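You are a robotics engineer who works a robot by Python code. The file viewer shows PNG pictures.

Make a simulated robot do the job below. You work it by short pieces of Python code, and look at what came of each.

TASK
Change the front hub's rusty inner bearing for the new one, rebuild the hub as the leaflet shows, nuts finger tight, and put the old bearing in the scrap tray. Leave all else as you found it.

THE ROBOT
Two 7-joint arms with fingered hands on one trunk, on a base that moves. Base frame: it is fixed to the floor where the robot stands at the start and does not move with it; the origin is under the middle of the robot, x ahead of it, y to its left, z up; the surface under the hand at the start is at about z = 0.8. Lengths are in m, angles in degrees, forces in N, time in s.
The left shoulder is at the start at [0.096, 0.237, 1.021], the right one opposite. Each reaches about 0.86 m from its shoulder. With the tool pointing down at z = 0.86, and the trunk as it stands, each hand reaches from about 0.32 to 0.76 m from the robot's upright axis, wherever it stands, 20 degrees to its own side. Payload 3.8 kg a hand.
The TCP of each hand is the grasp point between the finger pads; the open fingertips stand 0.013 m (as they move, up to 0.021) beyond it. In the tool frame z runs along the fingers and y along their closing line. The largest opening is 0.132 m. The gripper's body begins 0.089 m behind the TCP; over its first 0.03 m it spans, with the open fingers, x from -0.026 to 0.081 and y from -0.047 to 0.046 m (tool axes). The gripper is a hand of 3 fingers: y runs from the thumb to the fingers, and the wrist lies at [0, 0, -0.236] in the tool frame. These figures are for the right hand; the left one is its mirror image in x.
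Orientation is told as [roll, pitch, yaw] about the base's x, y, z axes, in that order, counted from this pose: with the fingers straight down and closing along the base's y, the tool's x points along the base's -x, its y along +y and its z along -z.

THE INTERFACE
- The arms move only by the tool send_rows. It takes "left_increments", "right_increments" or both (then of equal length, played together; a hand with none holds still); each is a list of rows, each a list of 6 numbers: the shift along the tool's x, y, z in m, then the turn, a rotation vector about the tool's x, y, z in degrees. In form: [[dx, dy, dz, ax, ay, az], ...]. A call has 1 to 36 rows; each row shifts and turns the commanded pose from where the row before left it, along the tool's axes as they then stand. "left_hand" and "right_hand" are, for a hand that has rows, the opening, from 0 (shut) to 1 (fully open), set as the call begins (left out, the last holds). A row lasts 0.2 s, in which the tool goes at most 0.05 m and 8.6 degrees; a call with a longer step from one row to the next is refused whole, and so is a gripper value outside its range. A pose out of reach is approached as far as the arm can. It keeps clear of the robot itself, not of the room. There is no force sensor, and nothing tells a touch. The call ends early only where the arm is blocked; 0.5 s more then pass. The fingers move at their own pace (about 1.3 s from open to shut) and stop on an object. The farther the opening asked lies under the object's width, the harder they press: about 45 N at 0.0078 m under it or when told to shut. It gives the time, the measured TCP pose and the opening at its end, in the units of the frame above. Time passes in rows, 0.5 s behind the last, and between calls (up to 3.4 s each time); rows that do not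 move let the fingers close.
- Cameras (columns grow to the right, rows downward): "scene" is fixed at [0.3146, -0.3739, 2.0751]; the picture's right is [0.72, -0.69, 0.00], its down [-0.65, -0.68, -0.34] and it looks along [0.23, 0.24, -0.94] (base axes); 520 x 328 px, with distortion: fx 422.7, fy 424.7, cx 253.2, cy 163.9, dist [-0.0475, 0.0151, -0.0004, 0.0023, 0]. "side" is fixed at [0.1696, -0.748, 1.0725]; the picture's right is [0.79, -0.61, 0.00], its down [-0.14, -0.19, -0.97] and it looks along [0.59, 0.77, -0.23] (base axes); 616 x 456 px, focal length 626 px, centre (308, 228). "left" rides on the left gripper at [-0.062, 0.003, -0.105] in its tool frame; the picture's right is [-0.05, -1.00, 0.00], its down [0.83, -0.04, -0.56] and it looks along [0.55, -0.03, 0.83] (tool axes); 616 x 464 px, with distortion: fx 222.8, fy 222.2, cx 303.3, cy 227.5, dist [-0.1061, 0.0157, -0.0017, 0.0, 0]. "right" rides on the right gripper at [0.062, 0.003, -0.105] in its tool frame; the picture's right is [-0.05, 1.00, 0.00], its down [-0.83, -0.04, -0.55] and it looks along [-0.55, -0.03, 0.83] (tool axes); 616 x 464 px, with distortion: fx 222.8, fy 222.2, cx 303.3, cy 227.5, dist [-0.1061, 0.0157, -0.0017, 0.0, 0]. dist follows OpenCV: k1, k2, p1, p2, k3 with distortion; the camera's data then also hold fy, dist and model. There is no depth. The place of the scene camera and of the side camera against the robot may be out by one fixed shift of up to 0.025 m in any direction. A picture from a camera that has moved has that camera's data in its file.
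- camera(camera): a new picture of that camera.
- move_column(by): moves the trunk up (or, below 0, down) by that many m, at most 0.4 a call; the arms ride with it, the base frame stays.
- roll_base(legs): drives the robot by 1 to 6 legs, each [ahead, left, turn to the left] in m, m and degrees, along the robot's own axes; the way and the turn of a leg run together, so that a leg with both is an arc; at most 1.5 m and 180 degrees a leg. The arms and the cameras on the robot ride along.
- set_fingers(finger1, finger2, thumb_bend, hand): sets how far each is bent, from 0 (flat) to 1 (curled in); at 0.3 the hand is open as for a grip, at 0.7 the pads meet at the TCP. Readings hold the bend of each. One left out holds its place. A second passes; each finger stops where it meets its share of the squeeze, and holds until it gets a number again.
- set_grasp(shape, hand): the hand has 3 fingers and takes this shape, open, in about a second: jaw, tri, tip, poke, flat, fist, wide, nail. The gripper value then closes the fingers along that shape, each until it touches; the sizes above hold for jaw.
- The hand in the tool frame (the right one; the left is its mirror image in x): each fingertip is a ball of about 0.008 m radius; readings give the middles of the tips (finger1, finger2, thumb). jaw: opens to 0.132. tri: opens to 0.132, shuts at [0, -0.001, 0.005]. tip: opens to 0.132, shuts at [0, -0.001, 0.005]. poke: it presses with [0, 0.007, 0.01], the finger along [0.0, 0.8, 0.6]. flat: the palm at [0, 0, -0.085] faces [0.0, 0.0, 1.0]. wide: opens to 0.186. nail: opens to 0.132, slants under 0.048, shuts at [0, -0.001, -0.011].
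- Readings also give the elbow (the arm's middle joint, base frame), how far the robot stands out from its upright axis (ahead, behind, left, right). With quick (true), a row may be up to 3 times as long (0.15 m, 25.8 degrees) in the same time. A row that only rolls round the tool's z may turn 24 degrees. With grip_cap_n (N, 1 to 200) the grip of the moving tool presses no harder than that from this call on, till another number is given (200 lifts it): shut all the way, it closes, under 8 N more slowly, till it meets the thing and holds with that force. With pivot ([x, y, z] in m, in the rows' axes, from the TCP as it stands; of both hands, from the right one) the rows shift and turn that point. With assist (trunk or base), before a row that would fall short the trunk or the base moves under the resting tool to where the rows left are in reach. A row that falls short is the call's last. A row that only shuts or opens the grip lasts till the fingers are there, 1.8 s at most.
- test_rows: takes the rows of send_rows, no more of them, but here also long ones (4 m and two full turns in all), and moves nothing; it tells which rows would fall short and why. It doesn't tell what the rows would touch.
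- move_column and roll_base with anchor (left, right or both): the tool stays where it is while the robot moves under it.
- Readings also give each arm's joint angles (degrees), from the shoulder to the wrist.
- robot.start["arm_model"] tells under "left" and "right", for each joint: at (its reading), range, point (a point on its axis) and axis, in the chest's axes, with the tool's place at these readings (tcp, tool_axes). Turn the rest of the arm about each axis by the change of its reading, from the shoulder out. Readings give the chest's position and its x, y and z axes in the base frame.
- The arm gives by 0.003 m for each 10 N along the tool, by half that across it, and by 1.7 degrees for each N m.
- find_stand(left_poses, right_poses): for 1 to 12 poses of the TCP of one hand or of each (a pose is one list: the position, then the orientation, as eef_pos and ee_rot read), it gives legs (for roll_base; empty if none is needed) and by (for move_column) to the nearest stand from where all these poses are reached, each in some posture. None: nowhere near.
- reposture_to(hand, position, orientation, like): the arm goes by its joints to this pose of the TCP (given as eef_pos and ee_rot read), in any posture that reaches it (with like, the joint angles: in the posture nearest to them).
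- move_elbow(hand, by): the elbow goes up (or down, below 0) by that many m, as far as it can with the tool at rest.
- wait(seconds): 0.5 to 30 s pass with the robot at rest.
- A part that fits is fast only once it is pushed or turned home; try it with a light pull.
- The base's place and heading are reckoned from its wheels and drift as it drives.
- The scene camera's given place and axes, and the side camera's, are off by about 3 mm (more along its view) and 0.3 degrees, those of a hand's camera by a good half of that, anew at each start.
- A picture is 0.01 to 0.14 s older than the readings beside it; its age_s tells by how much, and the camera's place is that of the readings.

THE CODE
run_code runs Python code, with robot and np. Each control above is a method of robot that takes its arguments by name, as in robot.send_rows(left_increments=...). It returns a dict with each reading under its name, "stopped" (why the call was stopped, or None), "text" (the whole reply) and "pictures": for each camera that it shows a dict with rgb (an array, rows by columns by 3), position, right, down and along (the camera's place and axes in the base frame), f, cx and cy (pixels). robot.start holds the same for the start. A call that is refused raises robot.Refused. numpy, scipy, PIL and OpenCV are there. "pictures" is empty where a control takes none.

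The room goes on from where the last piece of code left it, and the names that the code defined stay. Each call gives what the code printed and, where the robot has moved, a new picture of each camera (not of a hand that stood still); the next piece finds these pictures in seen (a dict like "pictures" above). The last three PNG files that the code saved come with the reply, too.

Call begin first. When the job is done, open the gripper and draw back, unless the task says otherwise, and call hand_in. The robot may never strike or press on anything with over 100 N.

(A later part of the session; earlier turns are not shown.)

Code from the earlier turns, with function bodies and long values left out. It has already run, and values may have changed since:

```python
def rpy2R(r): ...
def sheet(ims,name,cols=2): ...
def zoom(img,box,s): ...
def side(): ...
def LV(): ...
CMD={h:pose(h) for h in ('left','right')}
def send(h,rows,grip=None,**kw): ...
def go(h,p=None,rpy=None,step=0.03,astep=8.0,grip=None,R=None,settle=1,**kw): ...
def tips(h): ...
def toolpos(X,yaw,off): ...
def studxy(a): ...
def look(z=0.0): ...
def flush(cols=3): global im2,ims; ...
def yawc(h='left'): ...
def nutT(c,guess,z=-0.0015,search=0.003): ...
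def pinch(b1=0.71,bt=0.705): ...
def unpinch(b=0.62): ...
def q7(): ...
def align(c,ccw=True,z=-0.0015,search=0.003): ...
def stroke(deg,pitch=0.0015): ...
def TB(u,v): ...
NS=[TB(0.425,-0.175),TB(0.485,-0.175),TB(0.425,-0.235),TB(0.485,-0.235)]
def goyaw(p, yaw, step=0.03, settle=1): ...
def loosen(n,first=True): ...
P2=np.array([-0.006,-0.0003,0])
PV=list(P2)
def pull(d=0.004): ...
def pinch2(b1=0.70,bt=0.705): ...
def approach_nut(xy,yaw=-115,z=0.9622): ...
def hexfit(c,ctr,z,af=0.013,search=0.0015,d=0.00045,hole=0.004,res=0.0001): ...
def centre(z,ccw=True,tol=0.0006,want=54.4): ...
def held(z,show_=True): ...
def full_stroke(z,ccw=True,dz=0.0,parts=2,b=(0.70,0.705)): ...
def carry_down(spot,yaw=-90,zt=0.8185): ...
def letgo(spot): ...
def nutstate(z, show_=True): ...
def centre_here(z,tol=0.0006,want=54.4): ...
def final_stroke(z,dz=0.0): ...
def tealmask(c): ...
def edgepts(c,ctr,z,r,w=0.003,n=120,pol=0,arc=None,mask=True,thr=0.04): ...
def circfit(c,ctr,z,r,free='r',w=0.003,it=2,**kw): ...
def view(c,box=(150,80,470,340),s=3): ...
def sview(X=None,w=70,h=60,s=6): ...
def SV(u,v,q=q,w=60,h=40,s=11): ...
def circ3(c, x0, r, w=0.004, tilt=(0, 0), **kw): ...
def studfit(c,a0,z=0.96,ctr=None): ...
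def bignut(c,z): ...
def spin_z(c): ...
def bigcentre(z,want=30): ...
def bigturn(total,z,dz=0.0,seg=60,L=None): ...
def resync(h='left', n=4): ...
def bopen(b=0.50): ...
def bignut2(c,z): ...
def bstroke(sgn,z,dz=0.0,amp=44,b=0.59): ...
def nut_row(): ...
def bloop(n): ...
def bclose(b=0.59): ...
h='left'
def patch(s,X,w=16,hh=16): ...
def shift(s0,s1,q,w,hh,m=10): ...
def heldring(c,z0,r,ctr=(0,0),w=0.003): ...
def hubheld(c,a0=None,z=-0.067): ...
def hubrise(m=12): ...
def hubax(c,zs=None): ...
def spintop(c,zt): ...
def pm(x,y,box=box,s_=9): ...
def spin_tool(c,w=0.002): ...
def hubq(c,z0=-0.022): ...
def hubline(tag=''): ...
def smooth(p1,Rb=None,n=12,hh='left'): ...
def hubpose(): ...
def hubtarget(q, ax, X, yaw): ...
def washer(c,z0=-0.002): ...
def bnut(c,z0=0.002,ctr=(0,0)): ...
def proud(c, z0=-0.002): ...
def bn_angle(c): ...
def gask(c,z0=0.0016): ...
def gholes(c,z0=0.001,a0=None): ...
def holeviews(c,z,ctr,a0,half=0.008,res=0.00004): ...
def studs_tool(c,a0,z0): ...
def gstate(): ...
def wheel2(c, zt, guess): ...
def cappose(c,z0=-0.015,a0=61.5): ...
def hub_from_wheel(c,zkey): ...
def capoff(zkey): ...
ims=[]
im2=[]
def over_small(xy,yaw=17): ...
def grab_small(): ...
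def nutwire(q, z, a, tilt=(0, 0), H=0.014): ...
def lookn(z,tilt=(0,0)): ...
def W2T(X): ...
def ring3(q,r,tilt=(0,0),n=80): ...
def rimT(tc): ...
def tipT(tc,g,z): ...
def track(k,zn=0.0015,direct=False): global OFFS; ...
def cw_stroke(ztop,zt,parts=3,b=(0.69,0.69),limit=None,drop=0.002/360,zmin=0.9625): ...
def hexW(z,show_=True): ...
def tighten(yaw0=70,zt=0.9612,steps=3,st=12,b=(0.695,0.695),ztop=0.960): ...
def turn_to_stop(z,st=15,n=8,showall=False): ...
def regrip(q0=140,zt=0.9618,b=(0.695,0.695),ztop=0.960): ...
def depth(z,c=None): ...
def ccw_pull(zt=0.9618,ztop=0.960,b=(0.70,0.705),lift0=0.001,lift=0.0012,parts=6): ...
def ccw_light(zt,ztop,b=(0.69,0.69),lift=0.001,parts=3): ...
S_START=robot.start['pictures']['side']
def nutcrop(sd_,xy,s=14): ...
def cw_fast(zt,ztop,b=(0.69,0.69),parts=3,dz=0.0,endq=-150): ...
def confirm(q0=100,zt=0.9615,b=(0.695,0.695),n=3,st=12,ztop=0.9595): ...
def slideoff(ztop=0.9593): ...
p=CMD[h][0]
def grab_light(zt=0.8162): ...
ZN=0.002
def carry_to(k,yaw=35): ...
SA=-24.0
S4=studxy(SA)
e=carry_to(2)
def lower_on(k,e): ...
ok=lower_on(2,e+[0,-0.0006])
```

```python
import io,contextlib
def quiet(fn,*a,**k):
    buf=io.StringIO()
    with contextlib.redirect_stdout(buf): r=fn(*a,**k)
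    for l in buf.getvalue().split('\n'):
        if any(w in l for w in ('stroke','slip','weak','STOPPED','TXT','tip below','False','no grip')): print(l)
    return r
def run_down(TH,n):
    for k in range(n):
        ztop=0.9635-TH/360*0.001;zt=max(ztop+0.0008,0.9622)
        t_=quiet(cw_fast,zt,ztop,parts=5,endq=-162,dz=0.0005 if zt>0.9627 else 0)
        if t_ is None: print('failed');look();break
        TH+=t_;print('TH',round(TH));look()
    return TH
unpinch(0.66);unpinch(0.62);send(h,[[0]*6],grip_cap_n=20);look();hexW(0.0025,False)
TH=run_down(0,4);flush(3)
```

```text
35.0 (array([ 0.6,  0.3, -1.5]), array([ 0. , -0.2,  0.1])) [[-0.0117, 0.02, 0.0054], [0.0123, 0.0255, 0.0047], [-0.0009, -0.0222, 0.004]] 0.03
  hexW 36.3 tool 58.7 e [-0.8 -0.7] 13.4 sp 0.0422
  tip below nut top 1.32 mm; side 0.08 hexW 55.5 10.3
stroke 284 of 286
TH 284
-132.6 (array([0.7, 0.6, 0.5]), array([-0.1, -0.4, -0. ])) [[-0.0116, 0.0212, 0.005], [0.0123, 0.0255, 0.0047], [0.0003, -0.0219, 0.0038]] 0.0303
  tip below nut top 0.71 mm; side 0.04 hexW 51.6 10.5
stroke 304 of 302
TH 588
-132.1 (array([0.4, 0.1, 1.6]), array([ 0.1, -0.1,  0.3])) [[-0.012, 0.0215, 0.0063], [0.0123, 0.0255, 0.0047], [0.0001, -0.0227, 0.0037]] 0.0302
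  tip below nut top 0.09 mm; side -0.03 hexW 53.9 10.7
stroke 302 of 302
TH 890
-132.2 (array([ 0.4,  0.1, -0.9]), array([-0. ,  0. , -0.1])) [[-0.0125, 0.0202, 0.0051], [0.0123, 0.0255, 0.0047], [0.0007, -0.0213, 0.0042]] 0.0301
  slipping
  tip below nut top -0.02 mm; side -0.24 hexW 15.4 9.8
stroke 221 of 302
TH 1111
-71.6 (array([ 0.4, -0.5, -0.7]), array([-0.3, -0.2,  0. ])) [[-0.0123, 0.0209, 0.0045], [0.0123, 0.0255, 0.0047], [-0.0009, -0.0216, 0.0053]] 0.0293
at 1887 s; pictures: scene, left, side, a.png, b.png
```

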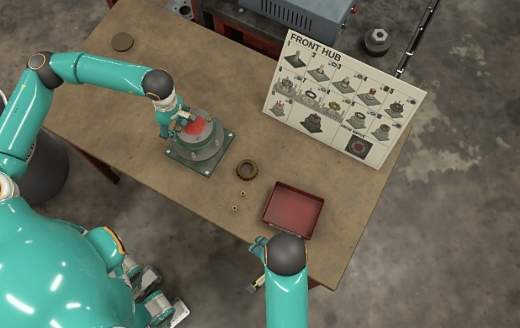

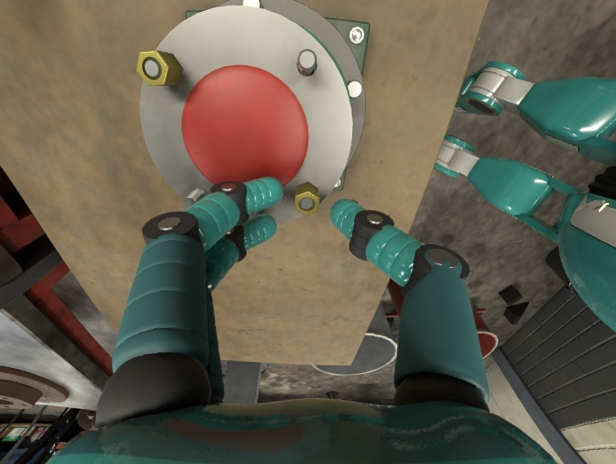

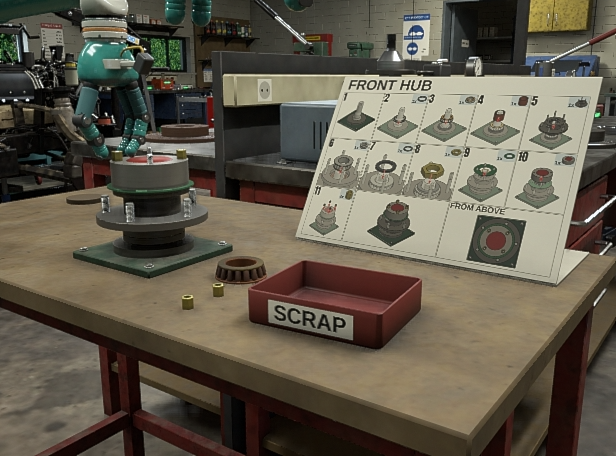

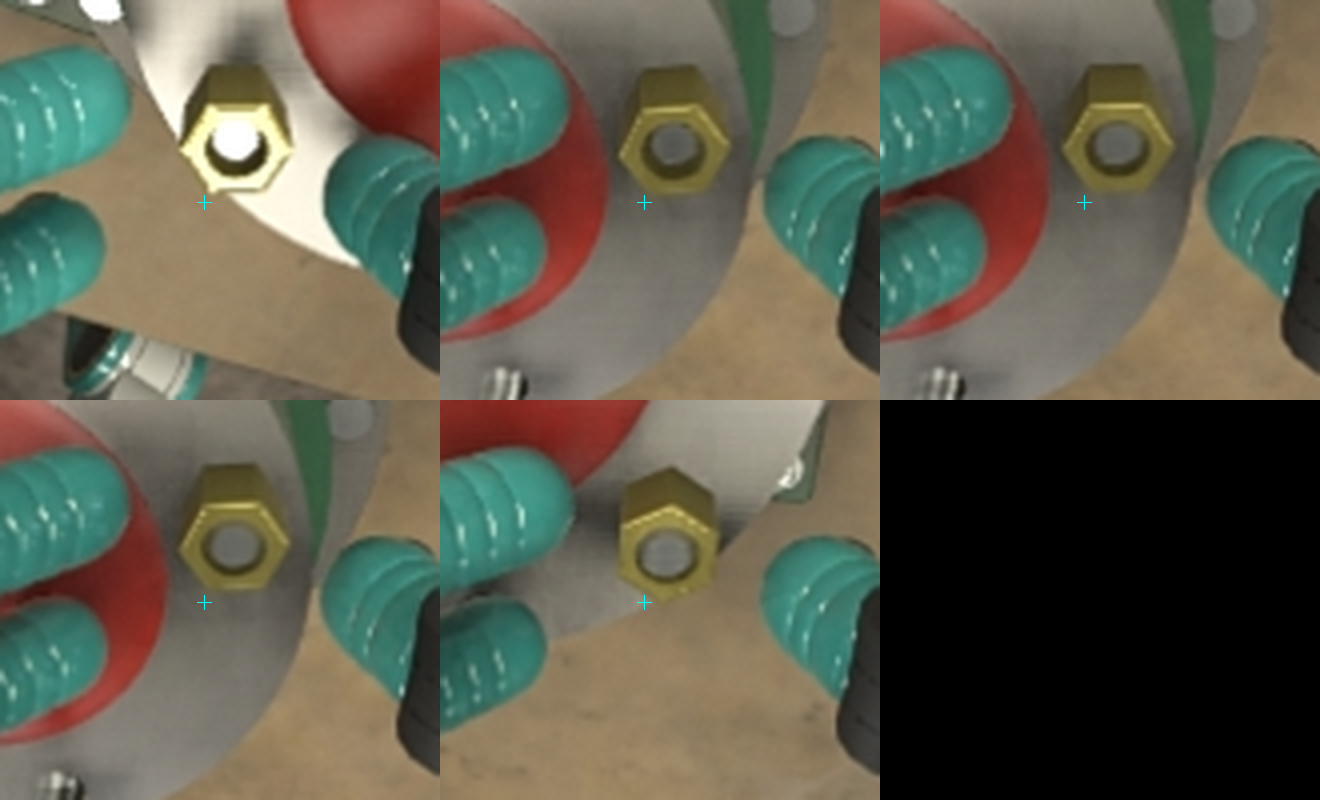

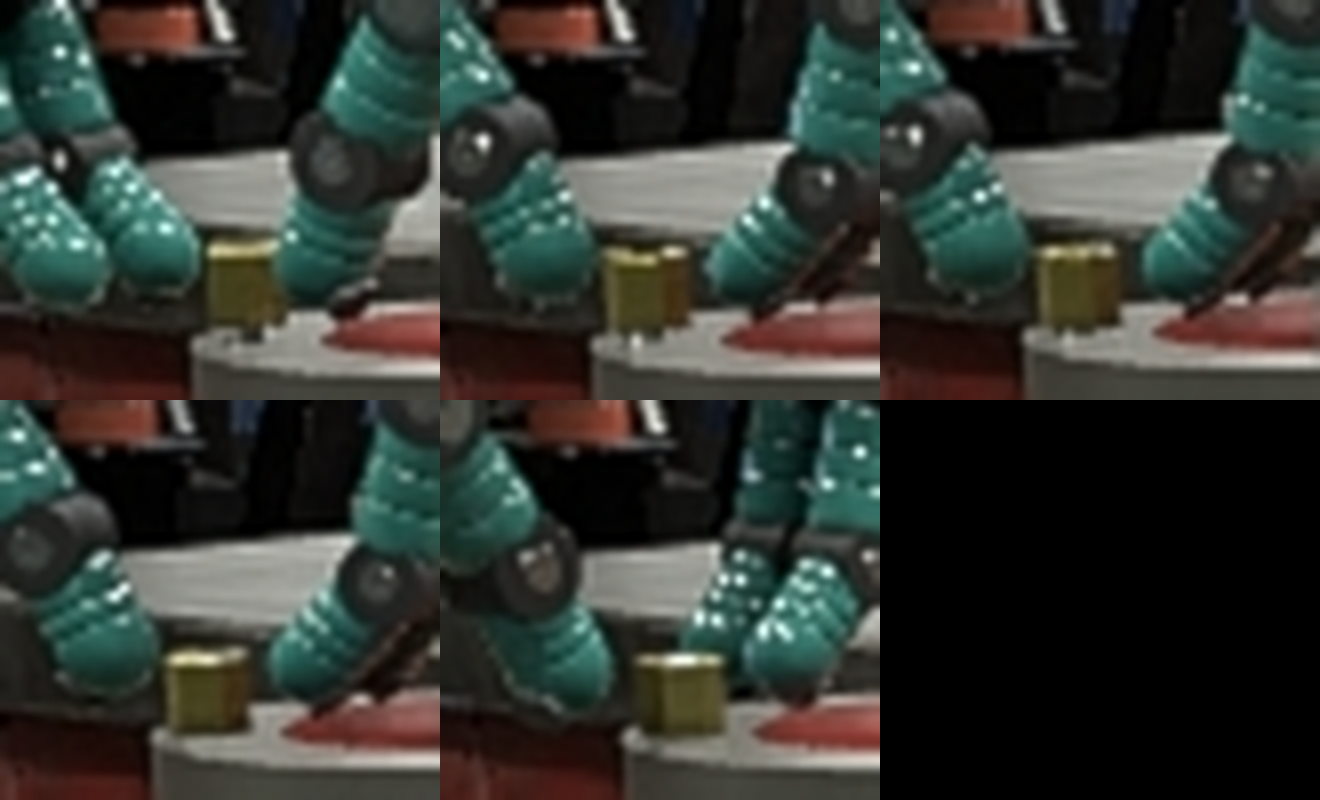

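```python
def finish(q0s,zt=0.9618,b=(0.695,0.695),ztop=0.9595,st=15,n=6):
    # fresh grips; turn on until the nut stands still under two grips in a row
    still=0;tot=0
    for it in range(8):
        q0=q0s[it%len(q0s)]
        ok=quiet(regrip,q0=q0,zt=zt,b=b,ztop=ztop)
        if not ok: print('no grip');quiet(slideoff);continue
        t_,lag=quiet(turn_to_stop,zt-ztop,st=st,n=n);a=quiet(slideoff);tot+=t_
        print('q0',q0,'moved',round(t_),'lag',round(lag),'hexW after',round(a,1),'total',round(tot))
        still=still+1 if (t_<7 and lag>20) else 0
        if still>=2: break
    return tot
t_=finish([76,-70]);TH+=t_;print(TH)
ims=ims[-4:];im2=im2[-4:];look();flush(3)
```

```text
q0 76 moved 45 lag 30 hexW after 44.2 total 45
q0 -70 moved 24 lag 21 hexW after 15.0 total 69
q0 76 moved 3 lag 27 hexW after 21.1 total 72
q0 -70 moved 36 lag 24 hexW after 44.7 total 108
q0 76 moved 2 lag 28 hexW after 48.5 total 110
q0 -70 moved 5 lag 25 hexW after 43.5 total 115
1226.4399999999964
-47.5 (array([-0.9, -0.1,  0.2]), array([ 0.1, -0.2, -0.1])) [[-0.0118, 0.0212, 0.006], [0.0125, 0.0241, 0.0055], [0.0001, -0.0221, 0.0035]] 0.0296
at 1969 s; pictures: scene, left, side, a.png, b.png
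```

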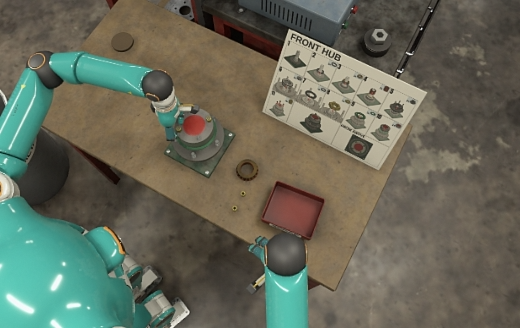

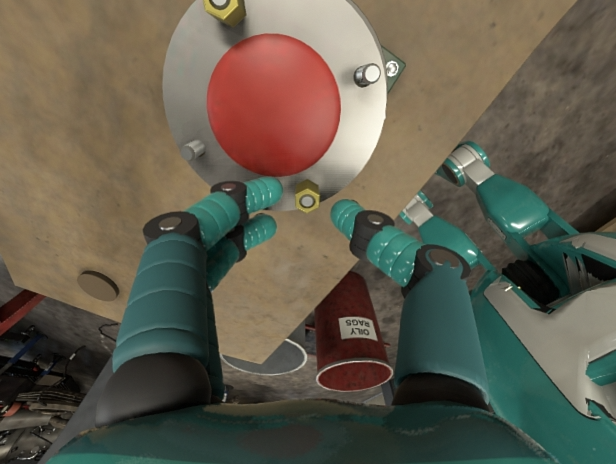

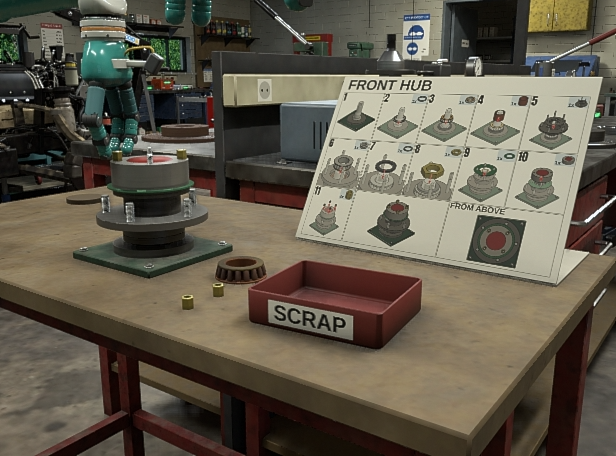

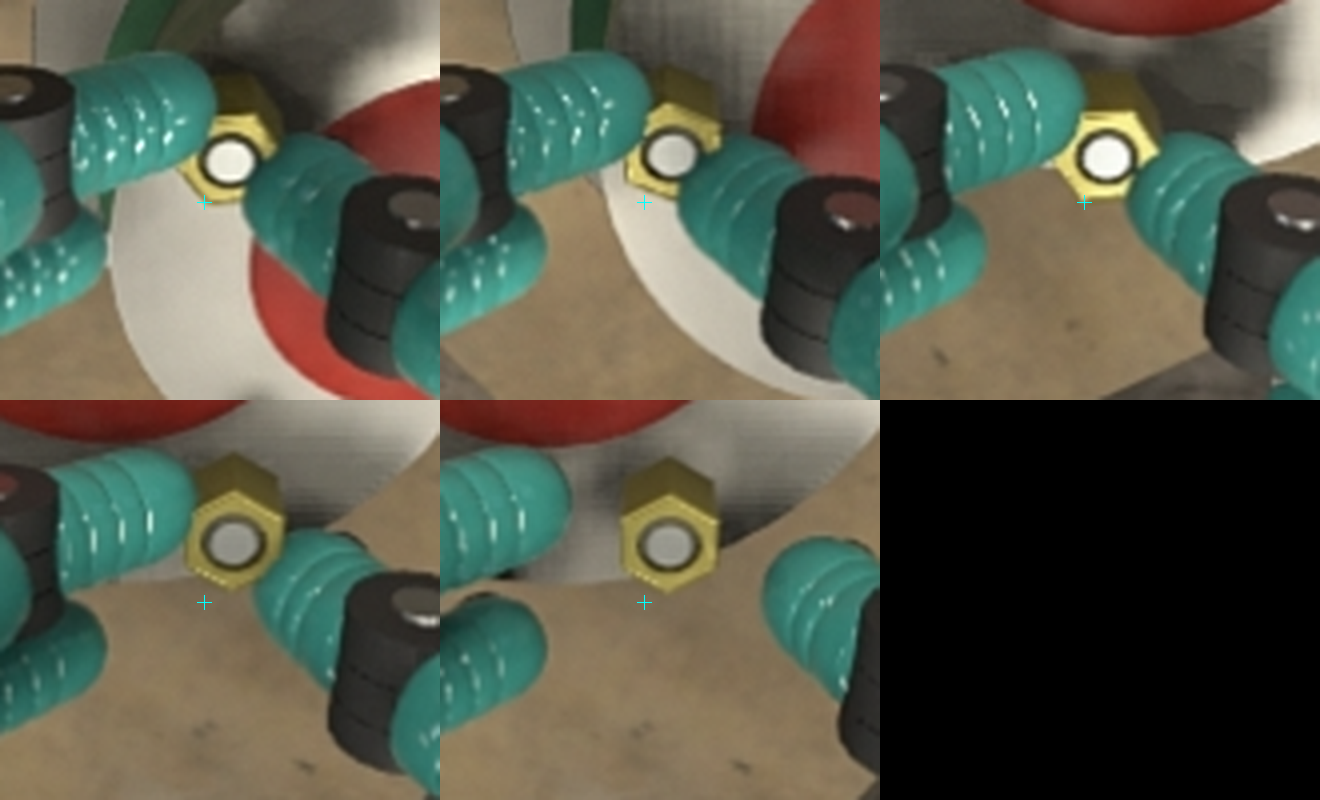

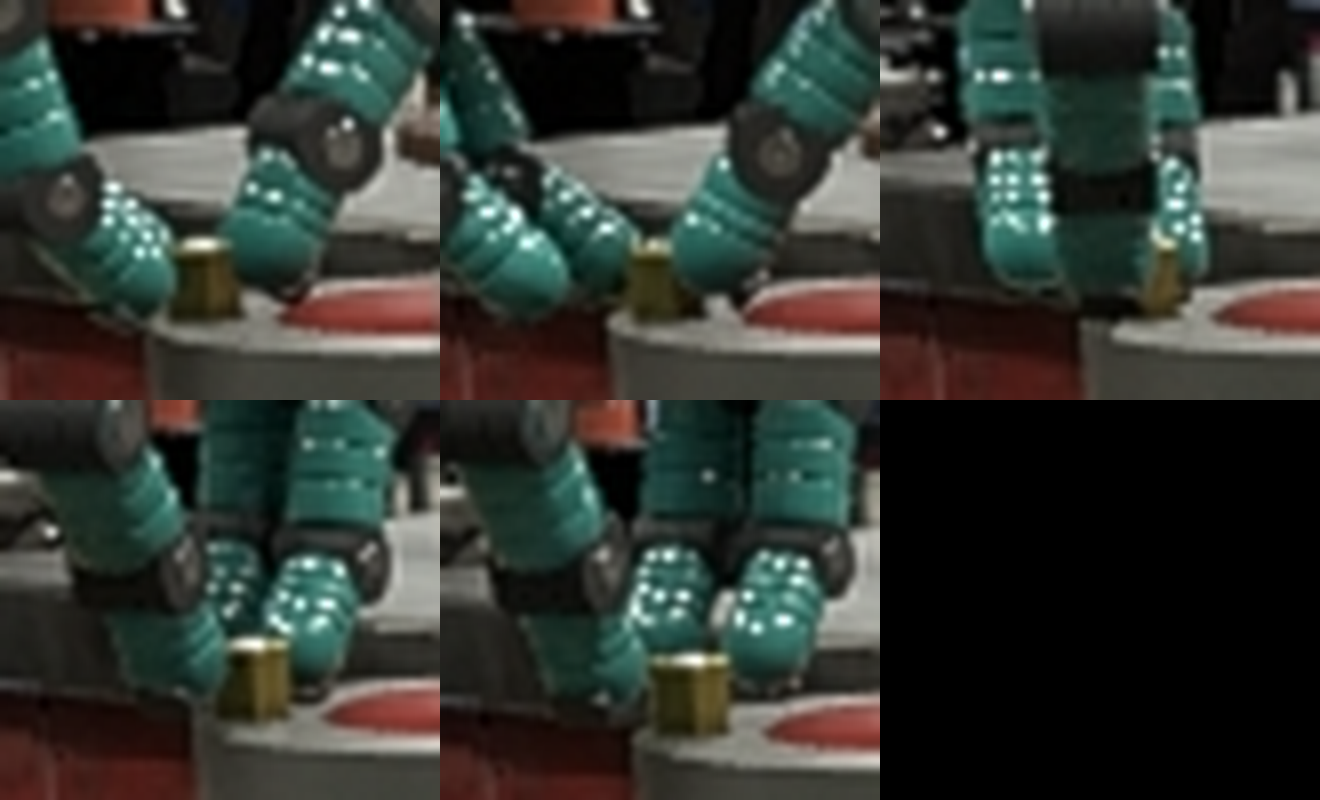

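```python
ims=[];im2=[]
if regrip(q0=-25,zt=0.9608,b=(0.70,0.70),ztop=0.9593):
    turn_to_stop(0.0015,st=10,n=7,showall=True)
flush(4)
```

```text
centre [ 0.8 -0.5] 17.9 12.8 -24
  centre [-0.8  0.4] 56.4 14.0 -2
  centre [-0.2  0.6] 57.7 14.2 -3
  hexW 42.5 tool 57.7 e [-0.2  0.6] 14.2 sp 0.0434
-19.8 (array([-0.8, -1.6,  0.1]), array([ 0.1, -0.3, -0.3])) [[-0.0109, 0.0091, 0.006], [0.0125, 0.0241, 0.0055], [0.0007, -0.0068, 0.0032]] 0.0053
  held [-0.4  1.5] 54.6 9.6 spacing 0.0159 True
  hexW 45.7 tool 54.5 e [-0.4  1.4] 9.6 sp 0.0159
-29.8 (array([ 1.5, -2.1,  1. ]), array([ 0.1, -0.3, -0.2])) [[-0.0124, 0.0074, 0.006], [0.0125, 0.0241, 0.0055], [0.0, -0.0125, 0.0051]] 0.0083
  hexW 48.8 tool 41.4 e [ 0.8 -0.1] 10.3 sp 0.0199
   moved -3.1 total -3.1 lag 13.1
-39.8 (array([ 0.7, -3.5,  1. ]), array([-0.1, -0.3, -0.1])) [[-0.0119, 0.0101, 0.0059], [0.0125, 0.0241, 0.0055], [0.0001, -0.0074, 0.0031]] 0.0062
  hexW 47.7 tool 32.5 e [1.3 2.9] 8.0 sp 0.0175
   moved 1.1 total -2.0 lag 22.0
at 1978 s; pictures: scene, left, side, a.png, b.png
```

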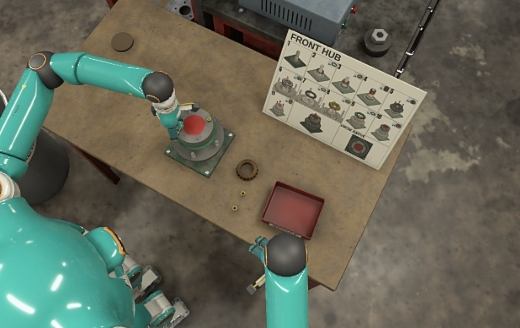

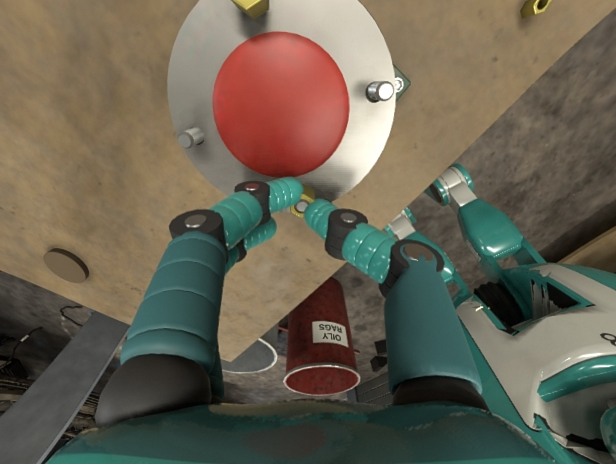

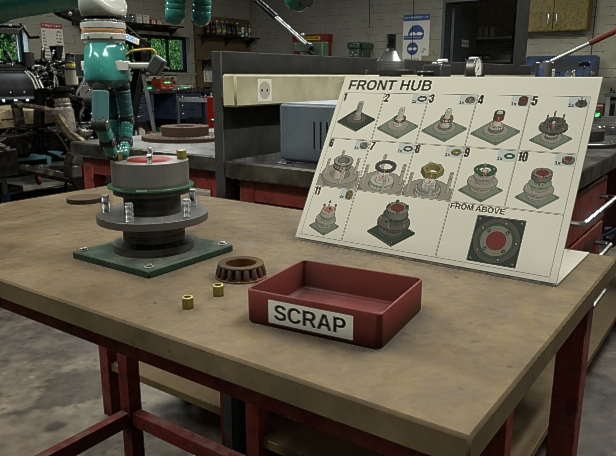

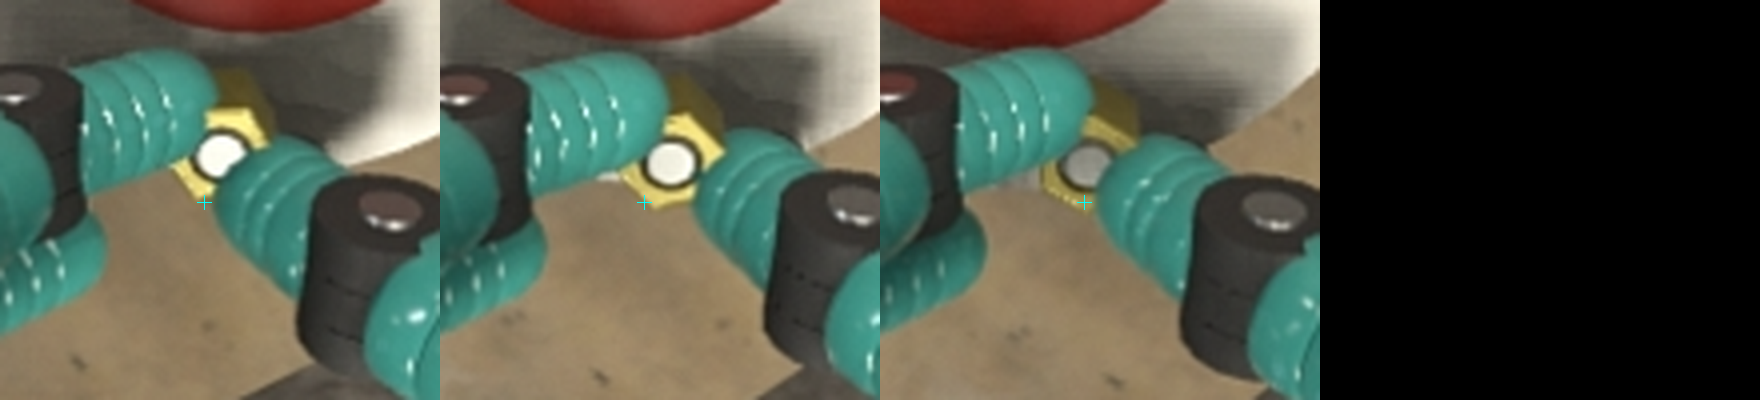

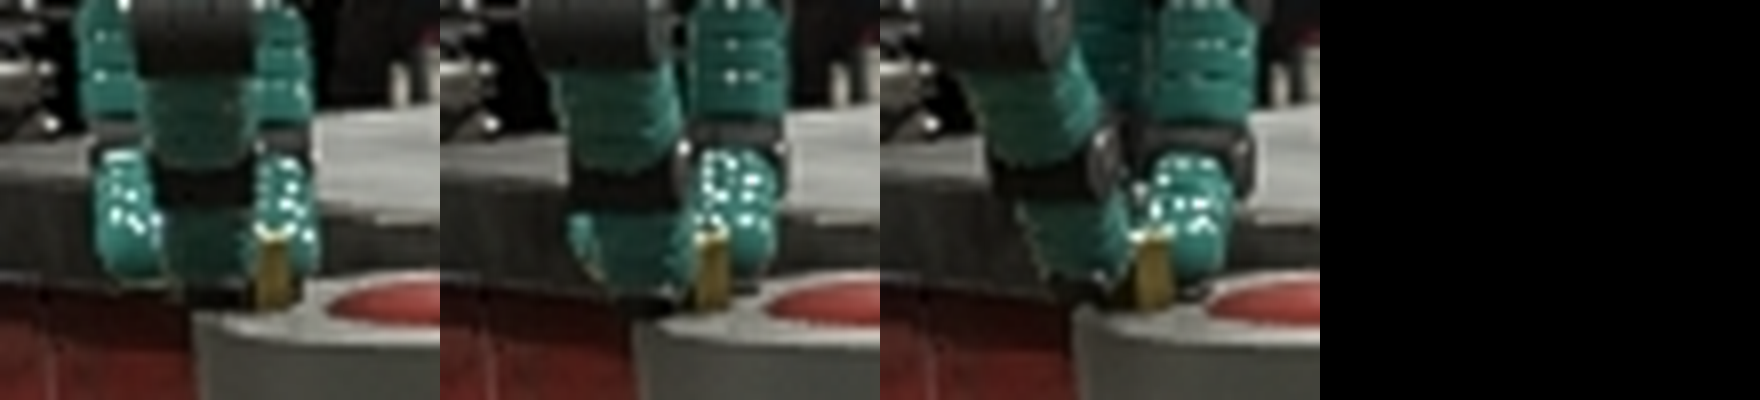

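```python
unpinch(0.68);slideoff()
p=CMD[h][0];go(h,[p[0],p[1],1.03],step=0.015)
def capcrop(rgb,s=12): return zoom(rgb,(104,140,196,176),s)
sheet([capcrop(S_START['rgb']),capcrop(side()['rgb'])],'a.png',1)
```

```text
hexW 49.9 tool 30.3 e [0.6 0.5] 10.9 sp 0.0433
at 1983 s; pictures: scene, left, side, a.png
```

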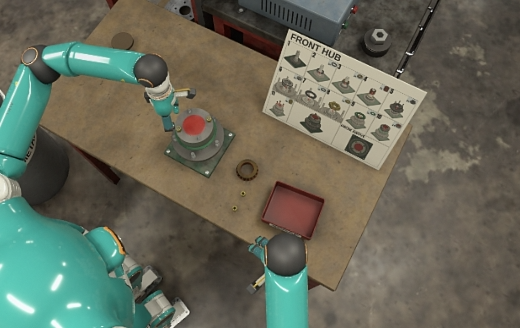

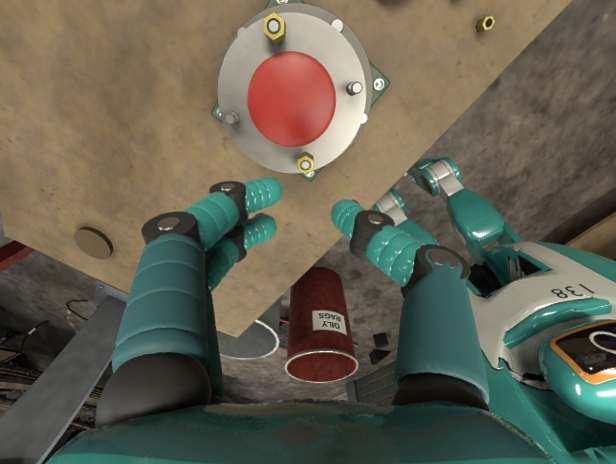

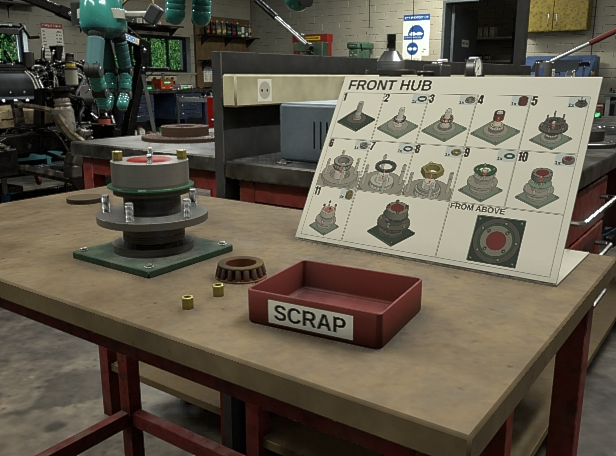

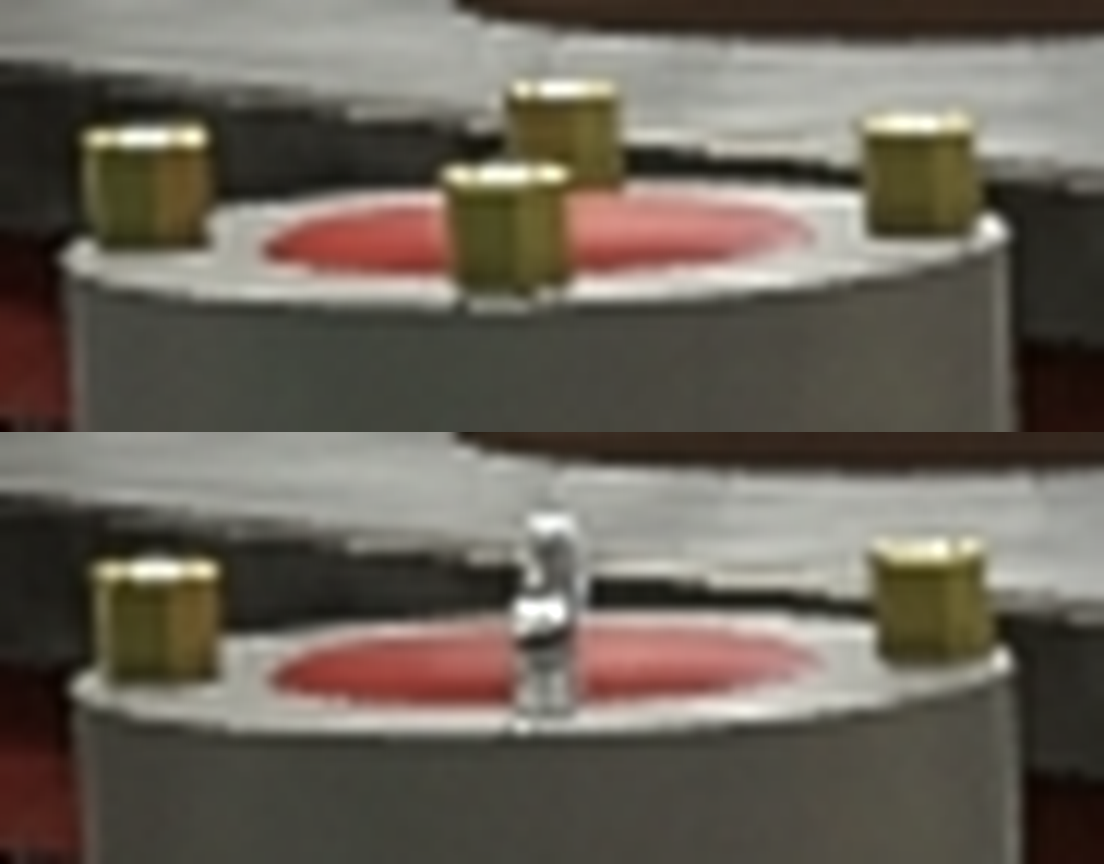

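```python
ims=[];im2=[]
if over_small(NS[3],yaw=25): grab_light()
flush(3)
```

```text
resync [ 0.1 -1.   0.7] [-0.01 -0.22 -0.1 ] [0.6 0.3 0.5]
seen [ 1.6 -2.1] 49.2 18.3 5
  centre [ 0. -0.] 54.4 18.5 0
down [ 0.3 -0.1] 54.5 18.8
[ 0.4 -0.1] 54.7 18.7 [ 0.8 -0.9 -0.1] [[-0.0118, 0.0177, 0.0048], [0.0, -0.0189, 0.004]] [0.64, 0.6, 0.63]
[0.3 0.7] 56.3 17.7 [ 0.9 -0.9  0.4] [[-0.0117, 0.0118, 0.0064], [-0.0001, -0.0119, 0.0047]] [0.67, 0.6, 0.69]
[0.2 0.6] 55.3 17.1 [ 1.9  0.7 -0.4] [[-0.0118, 0.0118, 0.0057], [-0.0005, -0.0128, 0.0037]] [0.67, 0.6, 0.68]
at 2001 s; pictures: scene, left, side, a.png, b.png
```

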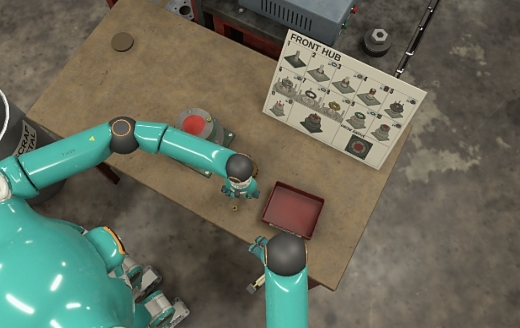

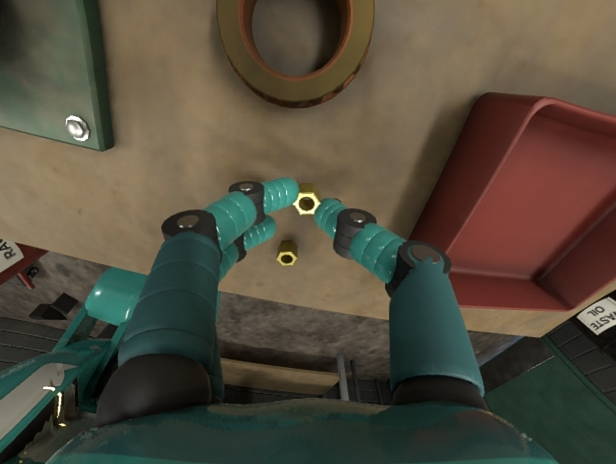

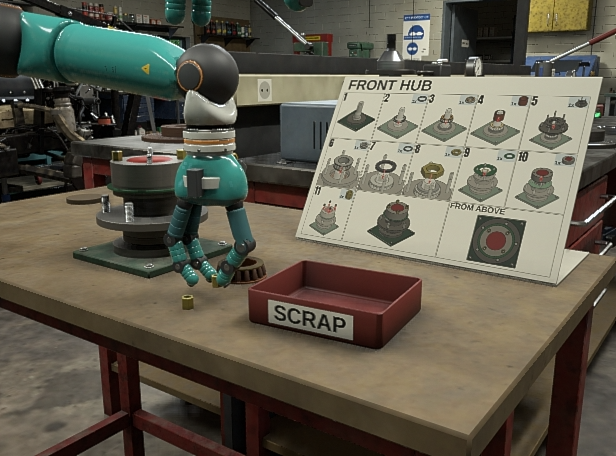

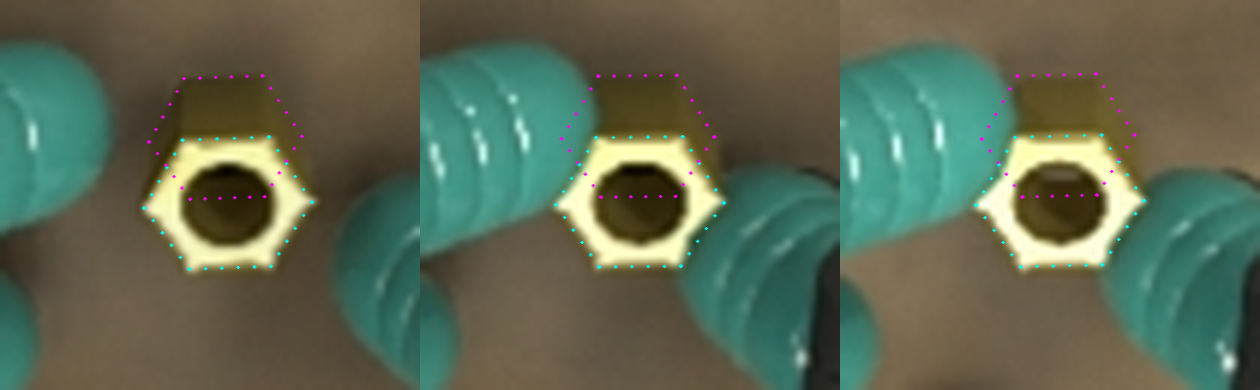

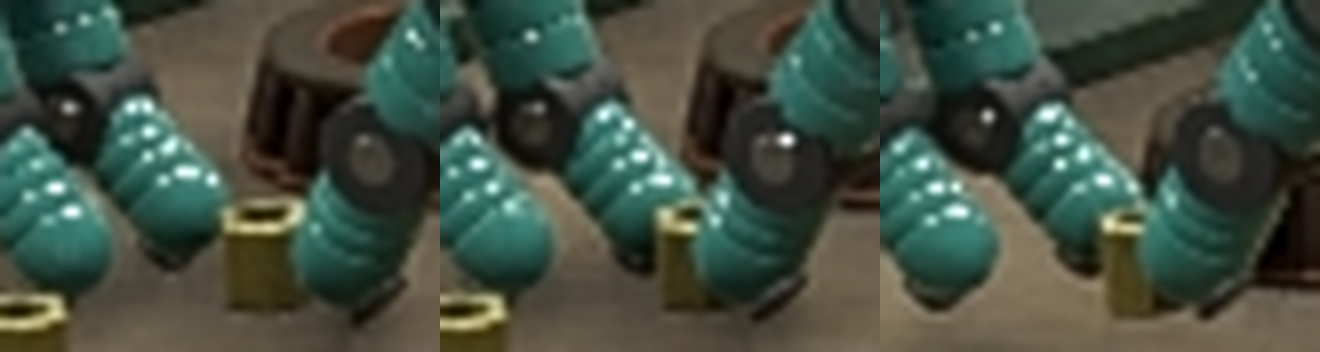

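```python
SA=-22.5;S4=studxy(SA);ZN=0.0025
def carry_to(k,yaw=35):
    p=CMD[h][0];smooth([p[0],p[1],1.015],n=11)
    c=LV();qn,a,s_=nutT(c,P2,ZN,0.004);print(qn,a,s_)
    n=max(12,int(abs(yaw-yawc())*1.6/8)+1)
    smooth(toolpos([*S4[k],1.01],yaw,[*qn,0]),rpy2R([0,0,yaw]),n=n);send(h,[[0]*6]*2)
    e=track(k,ZN,direct=True)
    send(h,[[e[0],e[1],0.006,0,0,0],[0]*6,[0]*6]);e=track(k,ZN,direct=True)
    if np.abs(e).max()>0.002: print('check');return
    send(h,[[e[0],e[1],0.008,0,0,0],[0,0,0.007,0,0,0],[0]*6,[0]*6]);e=track(k,ZN)
    send(h,[[e[0],e[1],0.005,0,0,0],[0,0,0.0045,0,0,0],[0]*6,[0]*6]);e=track(k,ZN)
    return e
e=carry_to(1,115);flush(4)
```

```text
[-0.006   0.0003] 55.2 16.4
  tip [-3.9 -1.2] [-3.9 -1.2] offs [-29.6 -34.7] 45.6
z 1.01 nut [-5.9  0.5] 54.2 14.0 rim [25.7 33.5 63.8] [0.1 0.1] 107 e [ 2.  -1.7] gap 33.3 [ 0.1  0.7 -1. ]
  tip [-6.1  0.6] [-6.3  0.7] offs [-29.7 -34.6] 45.6
z 1.004 nut [-5.9  0.4] 54.4 13.9 rim [23.6 35.3 58.2] [ 0.  -0.1] 109 e [-0.3  0.2] gap 27.7 [ 1.6  0.2 -0.3]
z 0.989 nut [-5.9  0.4] 56.2 13.9 rim [24.  34.6 42.8] [ 0. -0.] 100 e [ 0.2 -0.5] gap 12.3 [ 0.4 -0.8 -0.9]
z 0.9795 nut [-6.   0.3] 56.0 13.9 rim [24.4 35.6 34. ] [0.1 0.1] 101 e [0.7 0.7] gap 3.5 [-0.6  0.9  1.2]
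at 2010 s; pictures: scene, left, side, a.png, b.png
```

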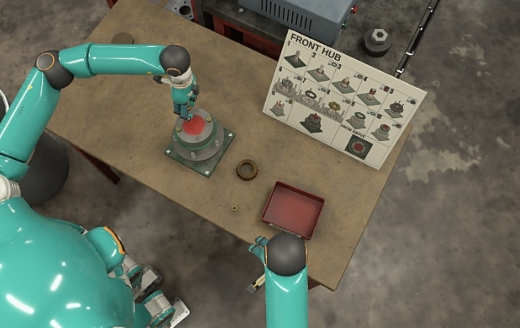

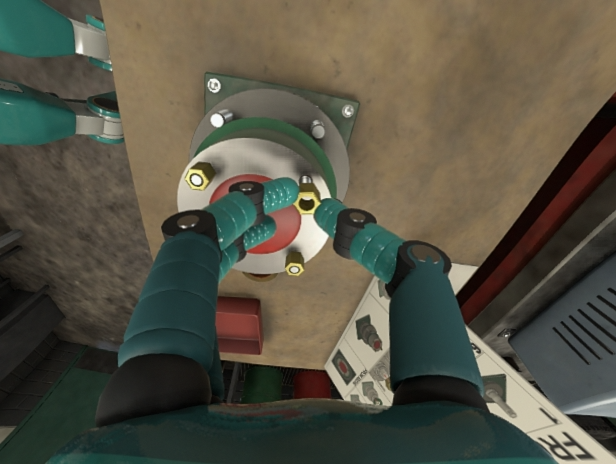

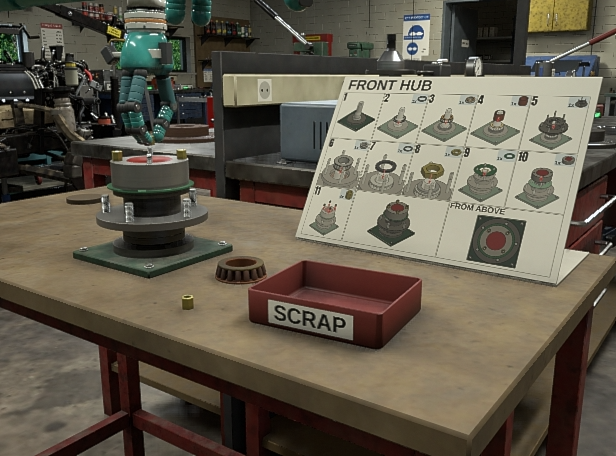

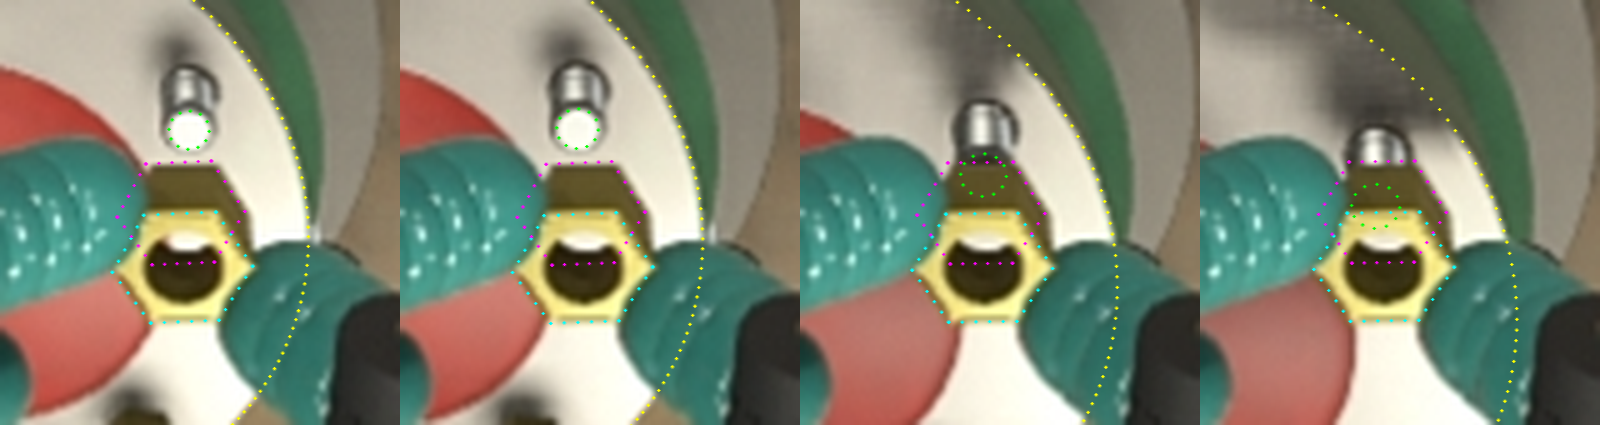

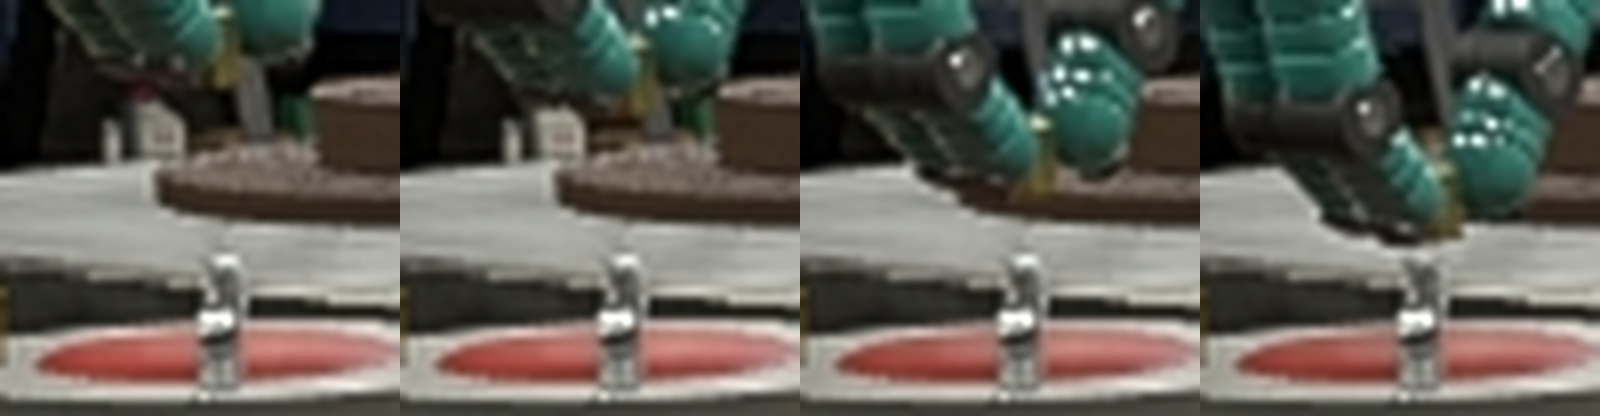

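```python
ok=lower_on(1,np.array([0.0005,0.002]));flush(4);print(ok)
```

```text
z 0.9745 nut [-6.1  0.3] 56.8 15.6 rim [24.  34.6 28.9] [0.1 0.2] 101 e [ 0.4 -0.4] gap -1.6 [0.5 1.3 0.4]
z 0.9705 nut [-6.   0.3] 57.1 15.9 rim [24.1 34.4 25.3] [0.1 0.3] 100 e [ 0.4 -0.5] gap -5.2 [-0.1  0.5  1.2]
z 0.9669 nut [-6.1  0.3] 56.2 14.4 rim [23.5 34.6 22.3] [0.2 0.2] 98 e [-0.1 -0.4] gap -8.2 [0.3 1.1 1.2]
True
at 2012 s; pictures: scene, left, side, a.png, b.png
```

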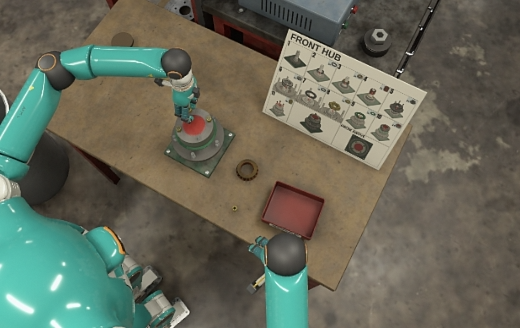

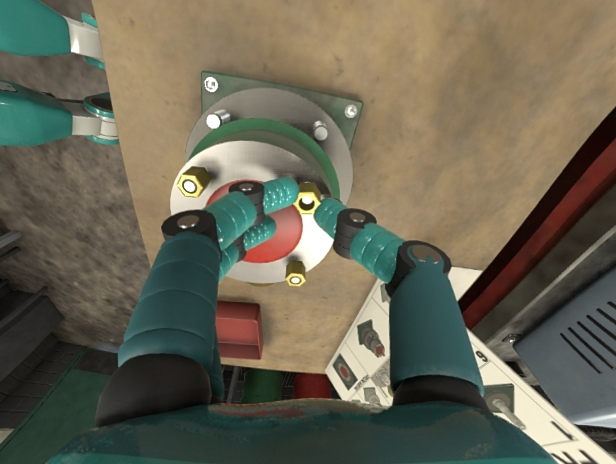

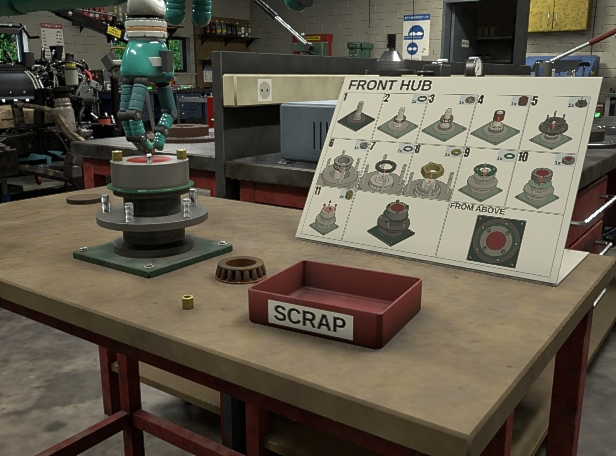

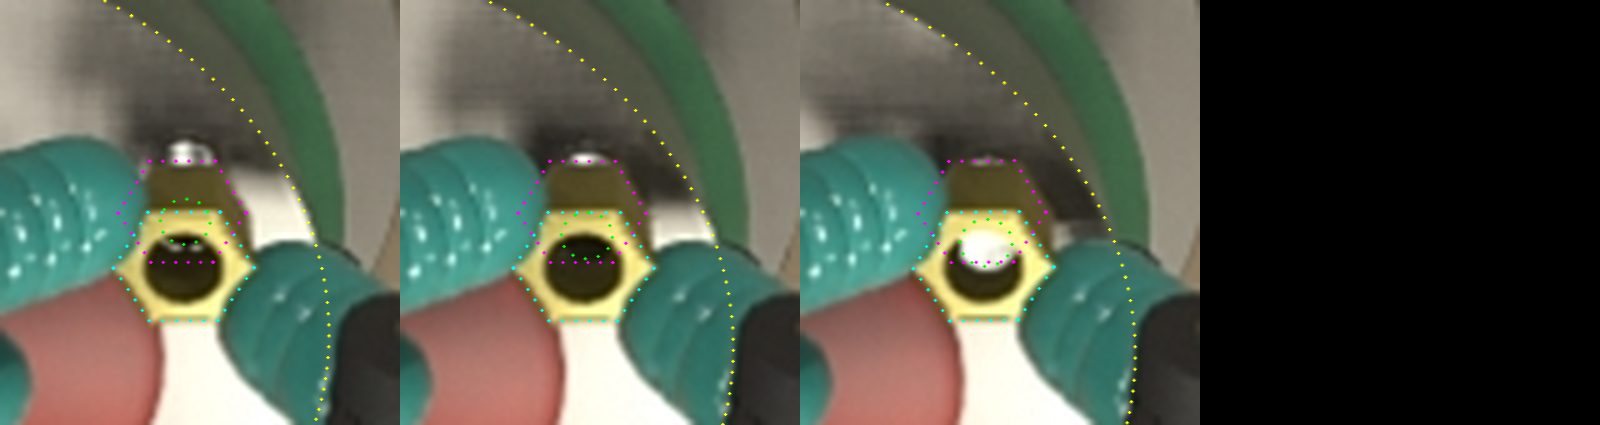

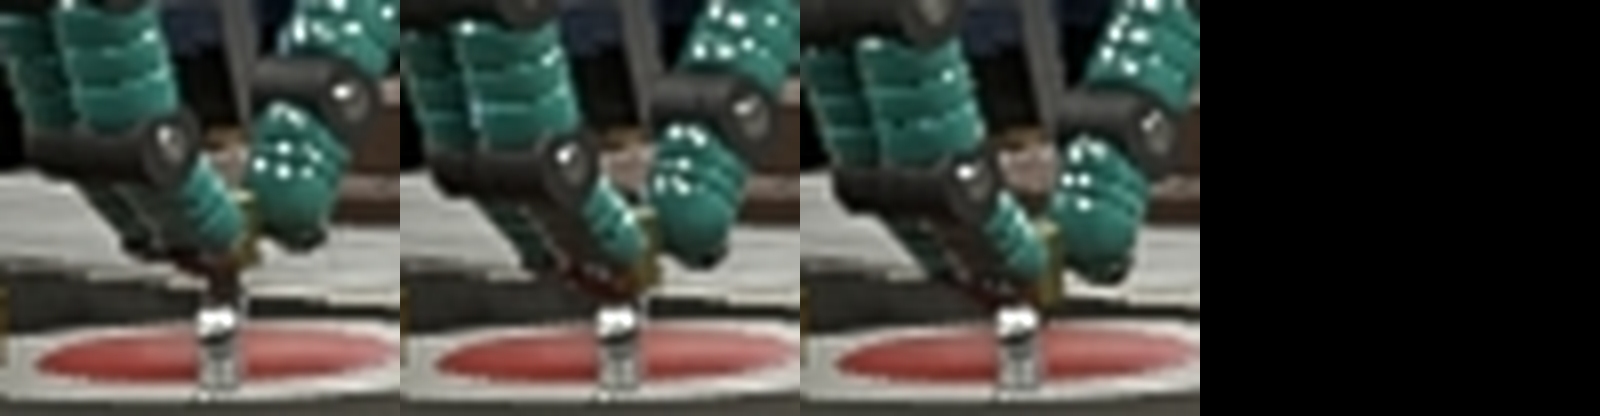

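```python
p,R_=CMD[h];CMD[h]=(p+[0,0,0.0008],R_)
send(h,[[0,0,0.0015,0,0,0],[0]*6])
unpinch(0.66);unpinch(0.62);send(h,[[0]*6],grip_cap_n=20);look();hexW(0.0025,False)
TH=run_down(0,3);flush(3)
```

```text
115.0 (array([0.4, 0. , 0.8]), array([-0.1,  0. , -0.1])) [[-0.0122, 0.0209, 0.0061], [0.0126, 0.0251, 0.0051], [-0.0008, -0.0223, 0.0046]] 0.0302
  hexW 0.5 tool 54.5 e [-0.  -0.1] 13.1 sp 0.0432
  tip below nut top 1.37 mm; side 0.1 hexW 5.7 11.0
stroke 295 of 293
TH 295
-118.9 (array([0.9, 0.6, 0.1]), array([ 0.2,  0.2, -0.1])) [[-0.012, 0.0206, 0.0053], [0.0126, 0.0251, 0.0051], [0.0001, -0.0226, 0.0035]] 0.0299
  tip below nut top 0.58 mm; side 0.02 hexW 5.8 11.4
stroke 299 of 300
TH 594
-118.4 (array([ 0.8,  2.2, -0.6]), array([-0.2,  0.2, -0. ])) [[-0.0119, 0.0201, 0.0061], [0.0126, 0.0251, 0.0051], [0.0003, -0.022, 0.0045]] 0.0294
  tip below nut top 0.23 mm; side 0.01 hexW 12.2 11.0
stroke 294 of 302
TH 888
-118.9 (array([-0.4,  0.6,  1. ]), array([-0. , -0.1,  0.1])) [[-0.0123, 0.0214, 0.0062], [0.0126, 0.0251, 0.0051], [0.0003, -0.0215, 0.0043]] 0.0295
at 2068 s; pictures: scene, left, side, a.png, b.png
```

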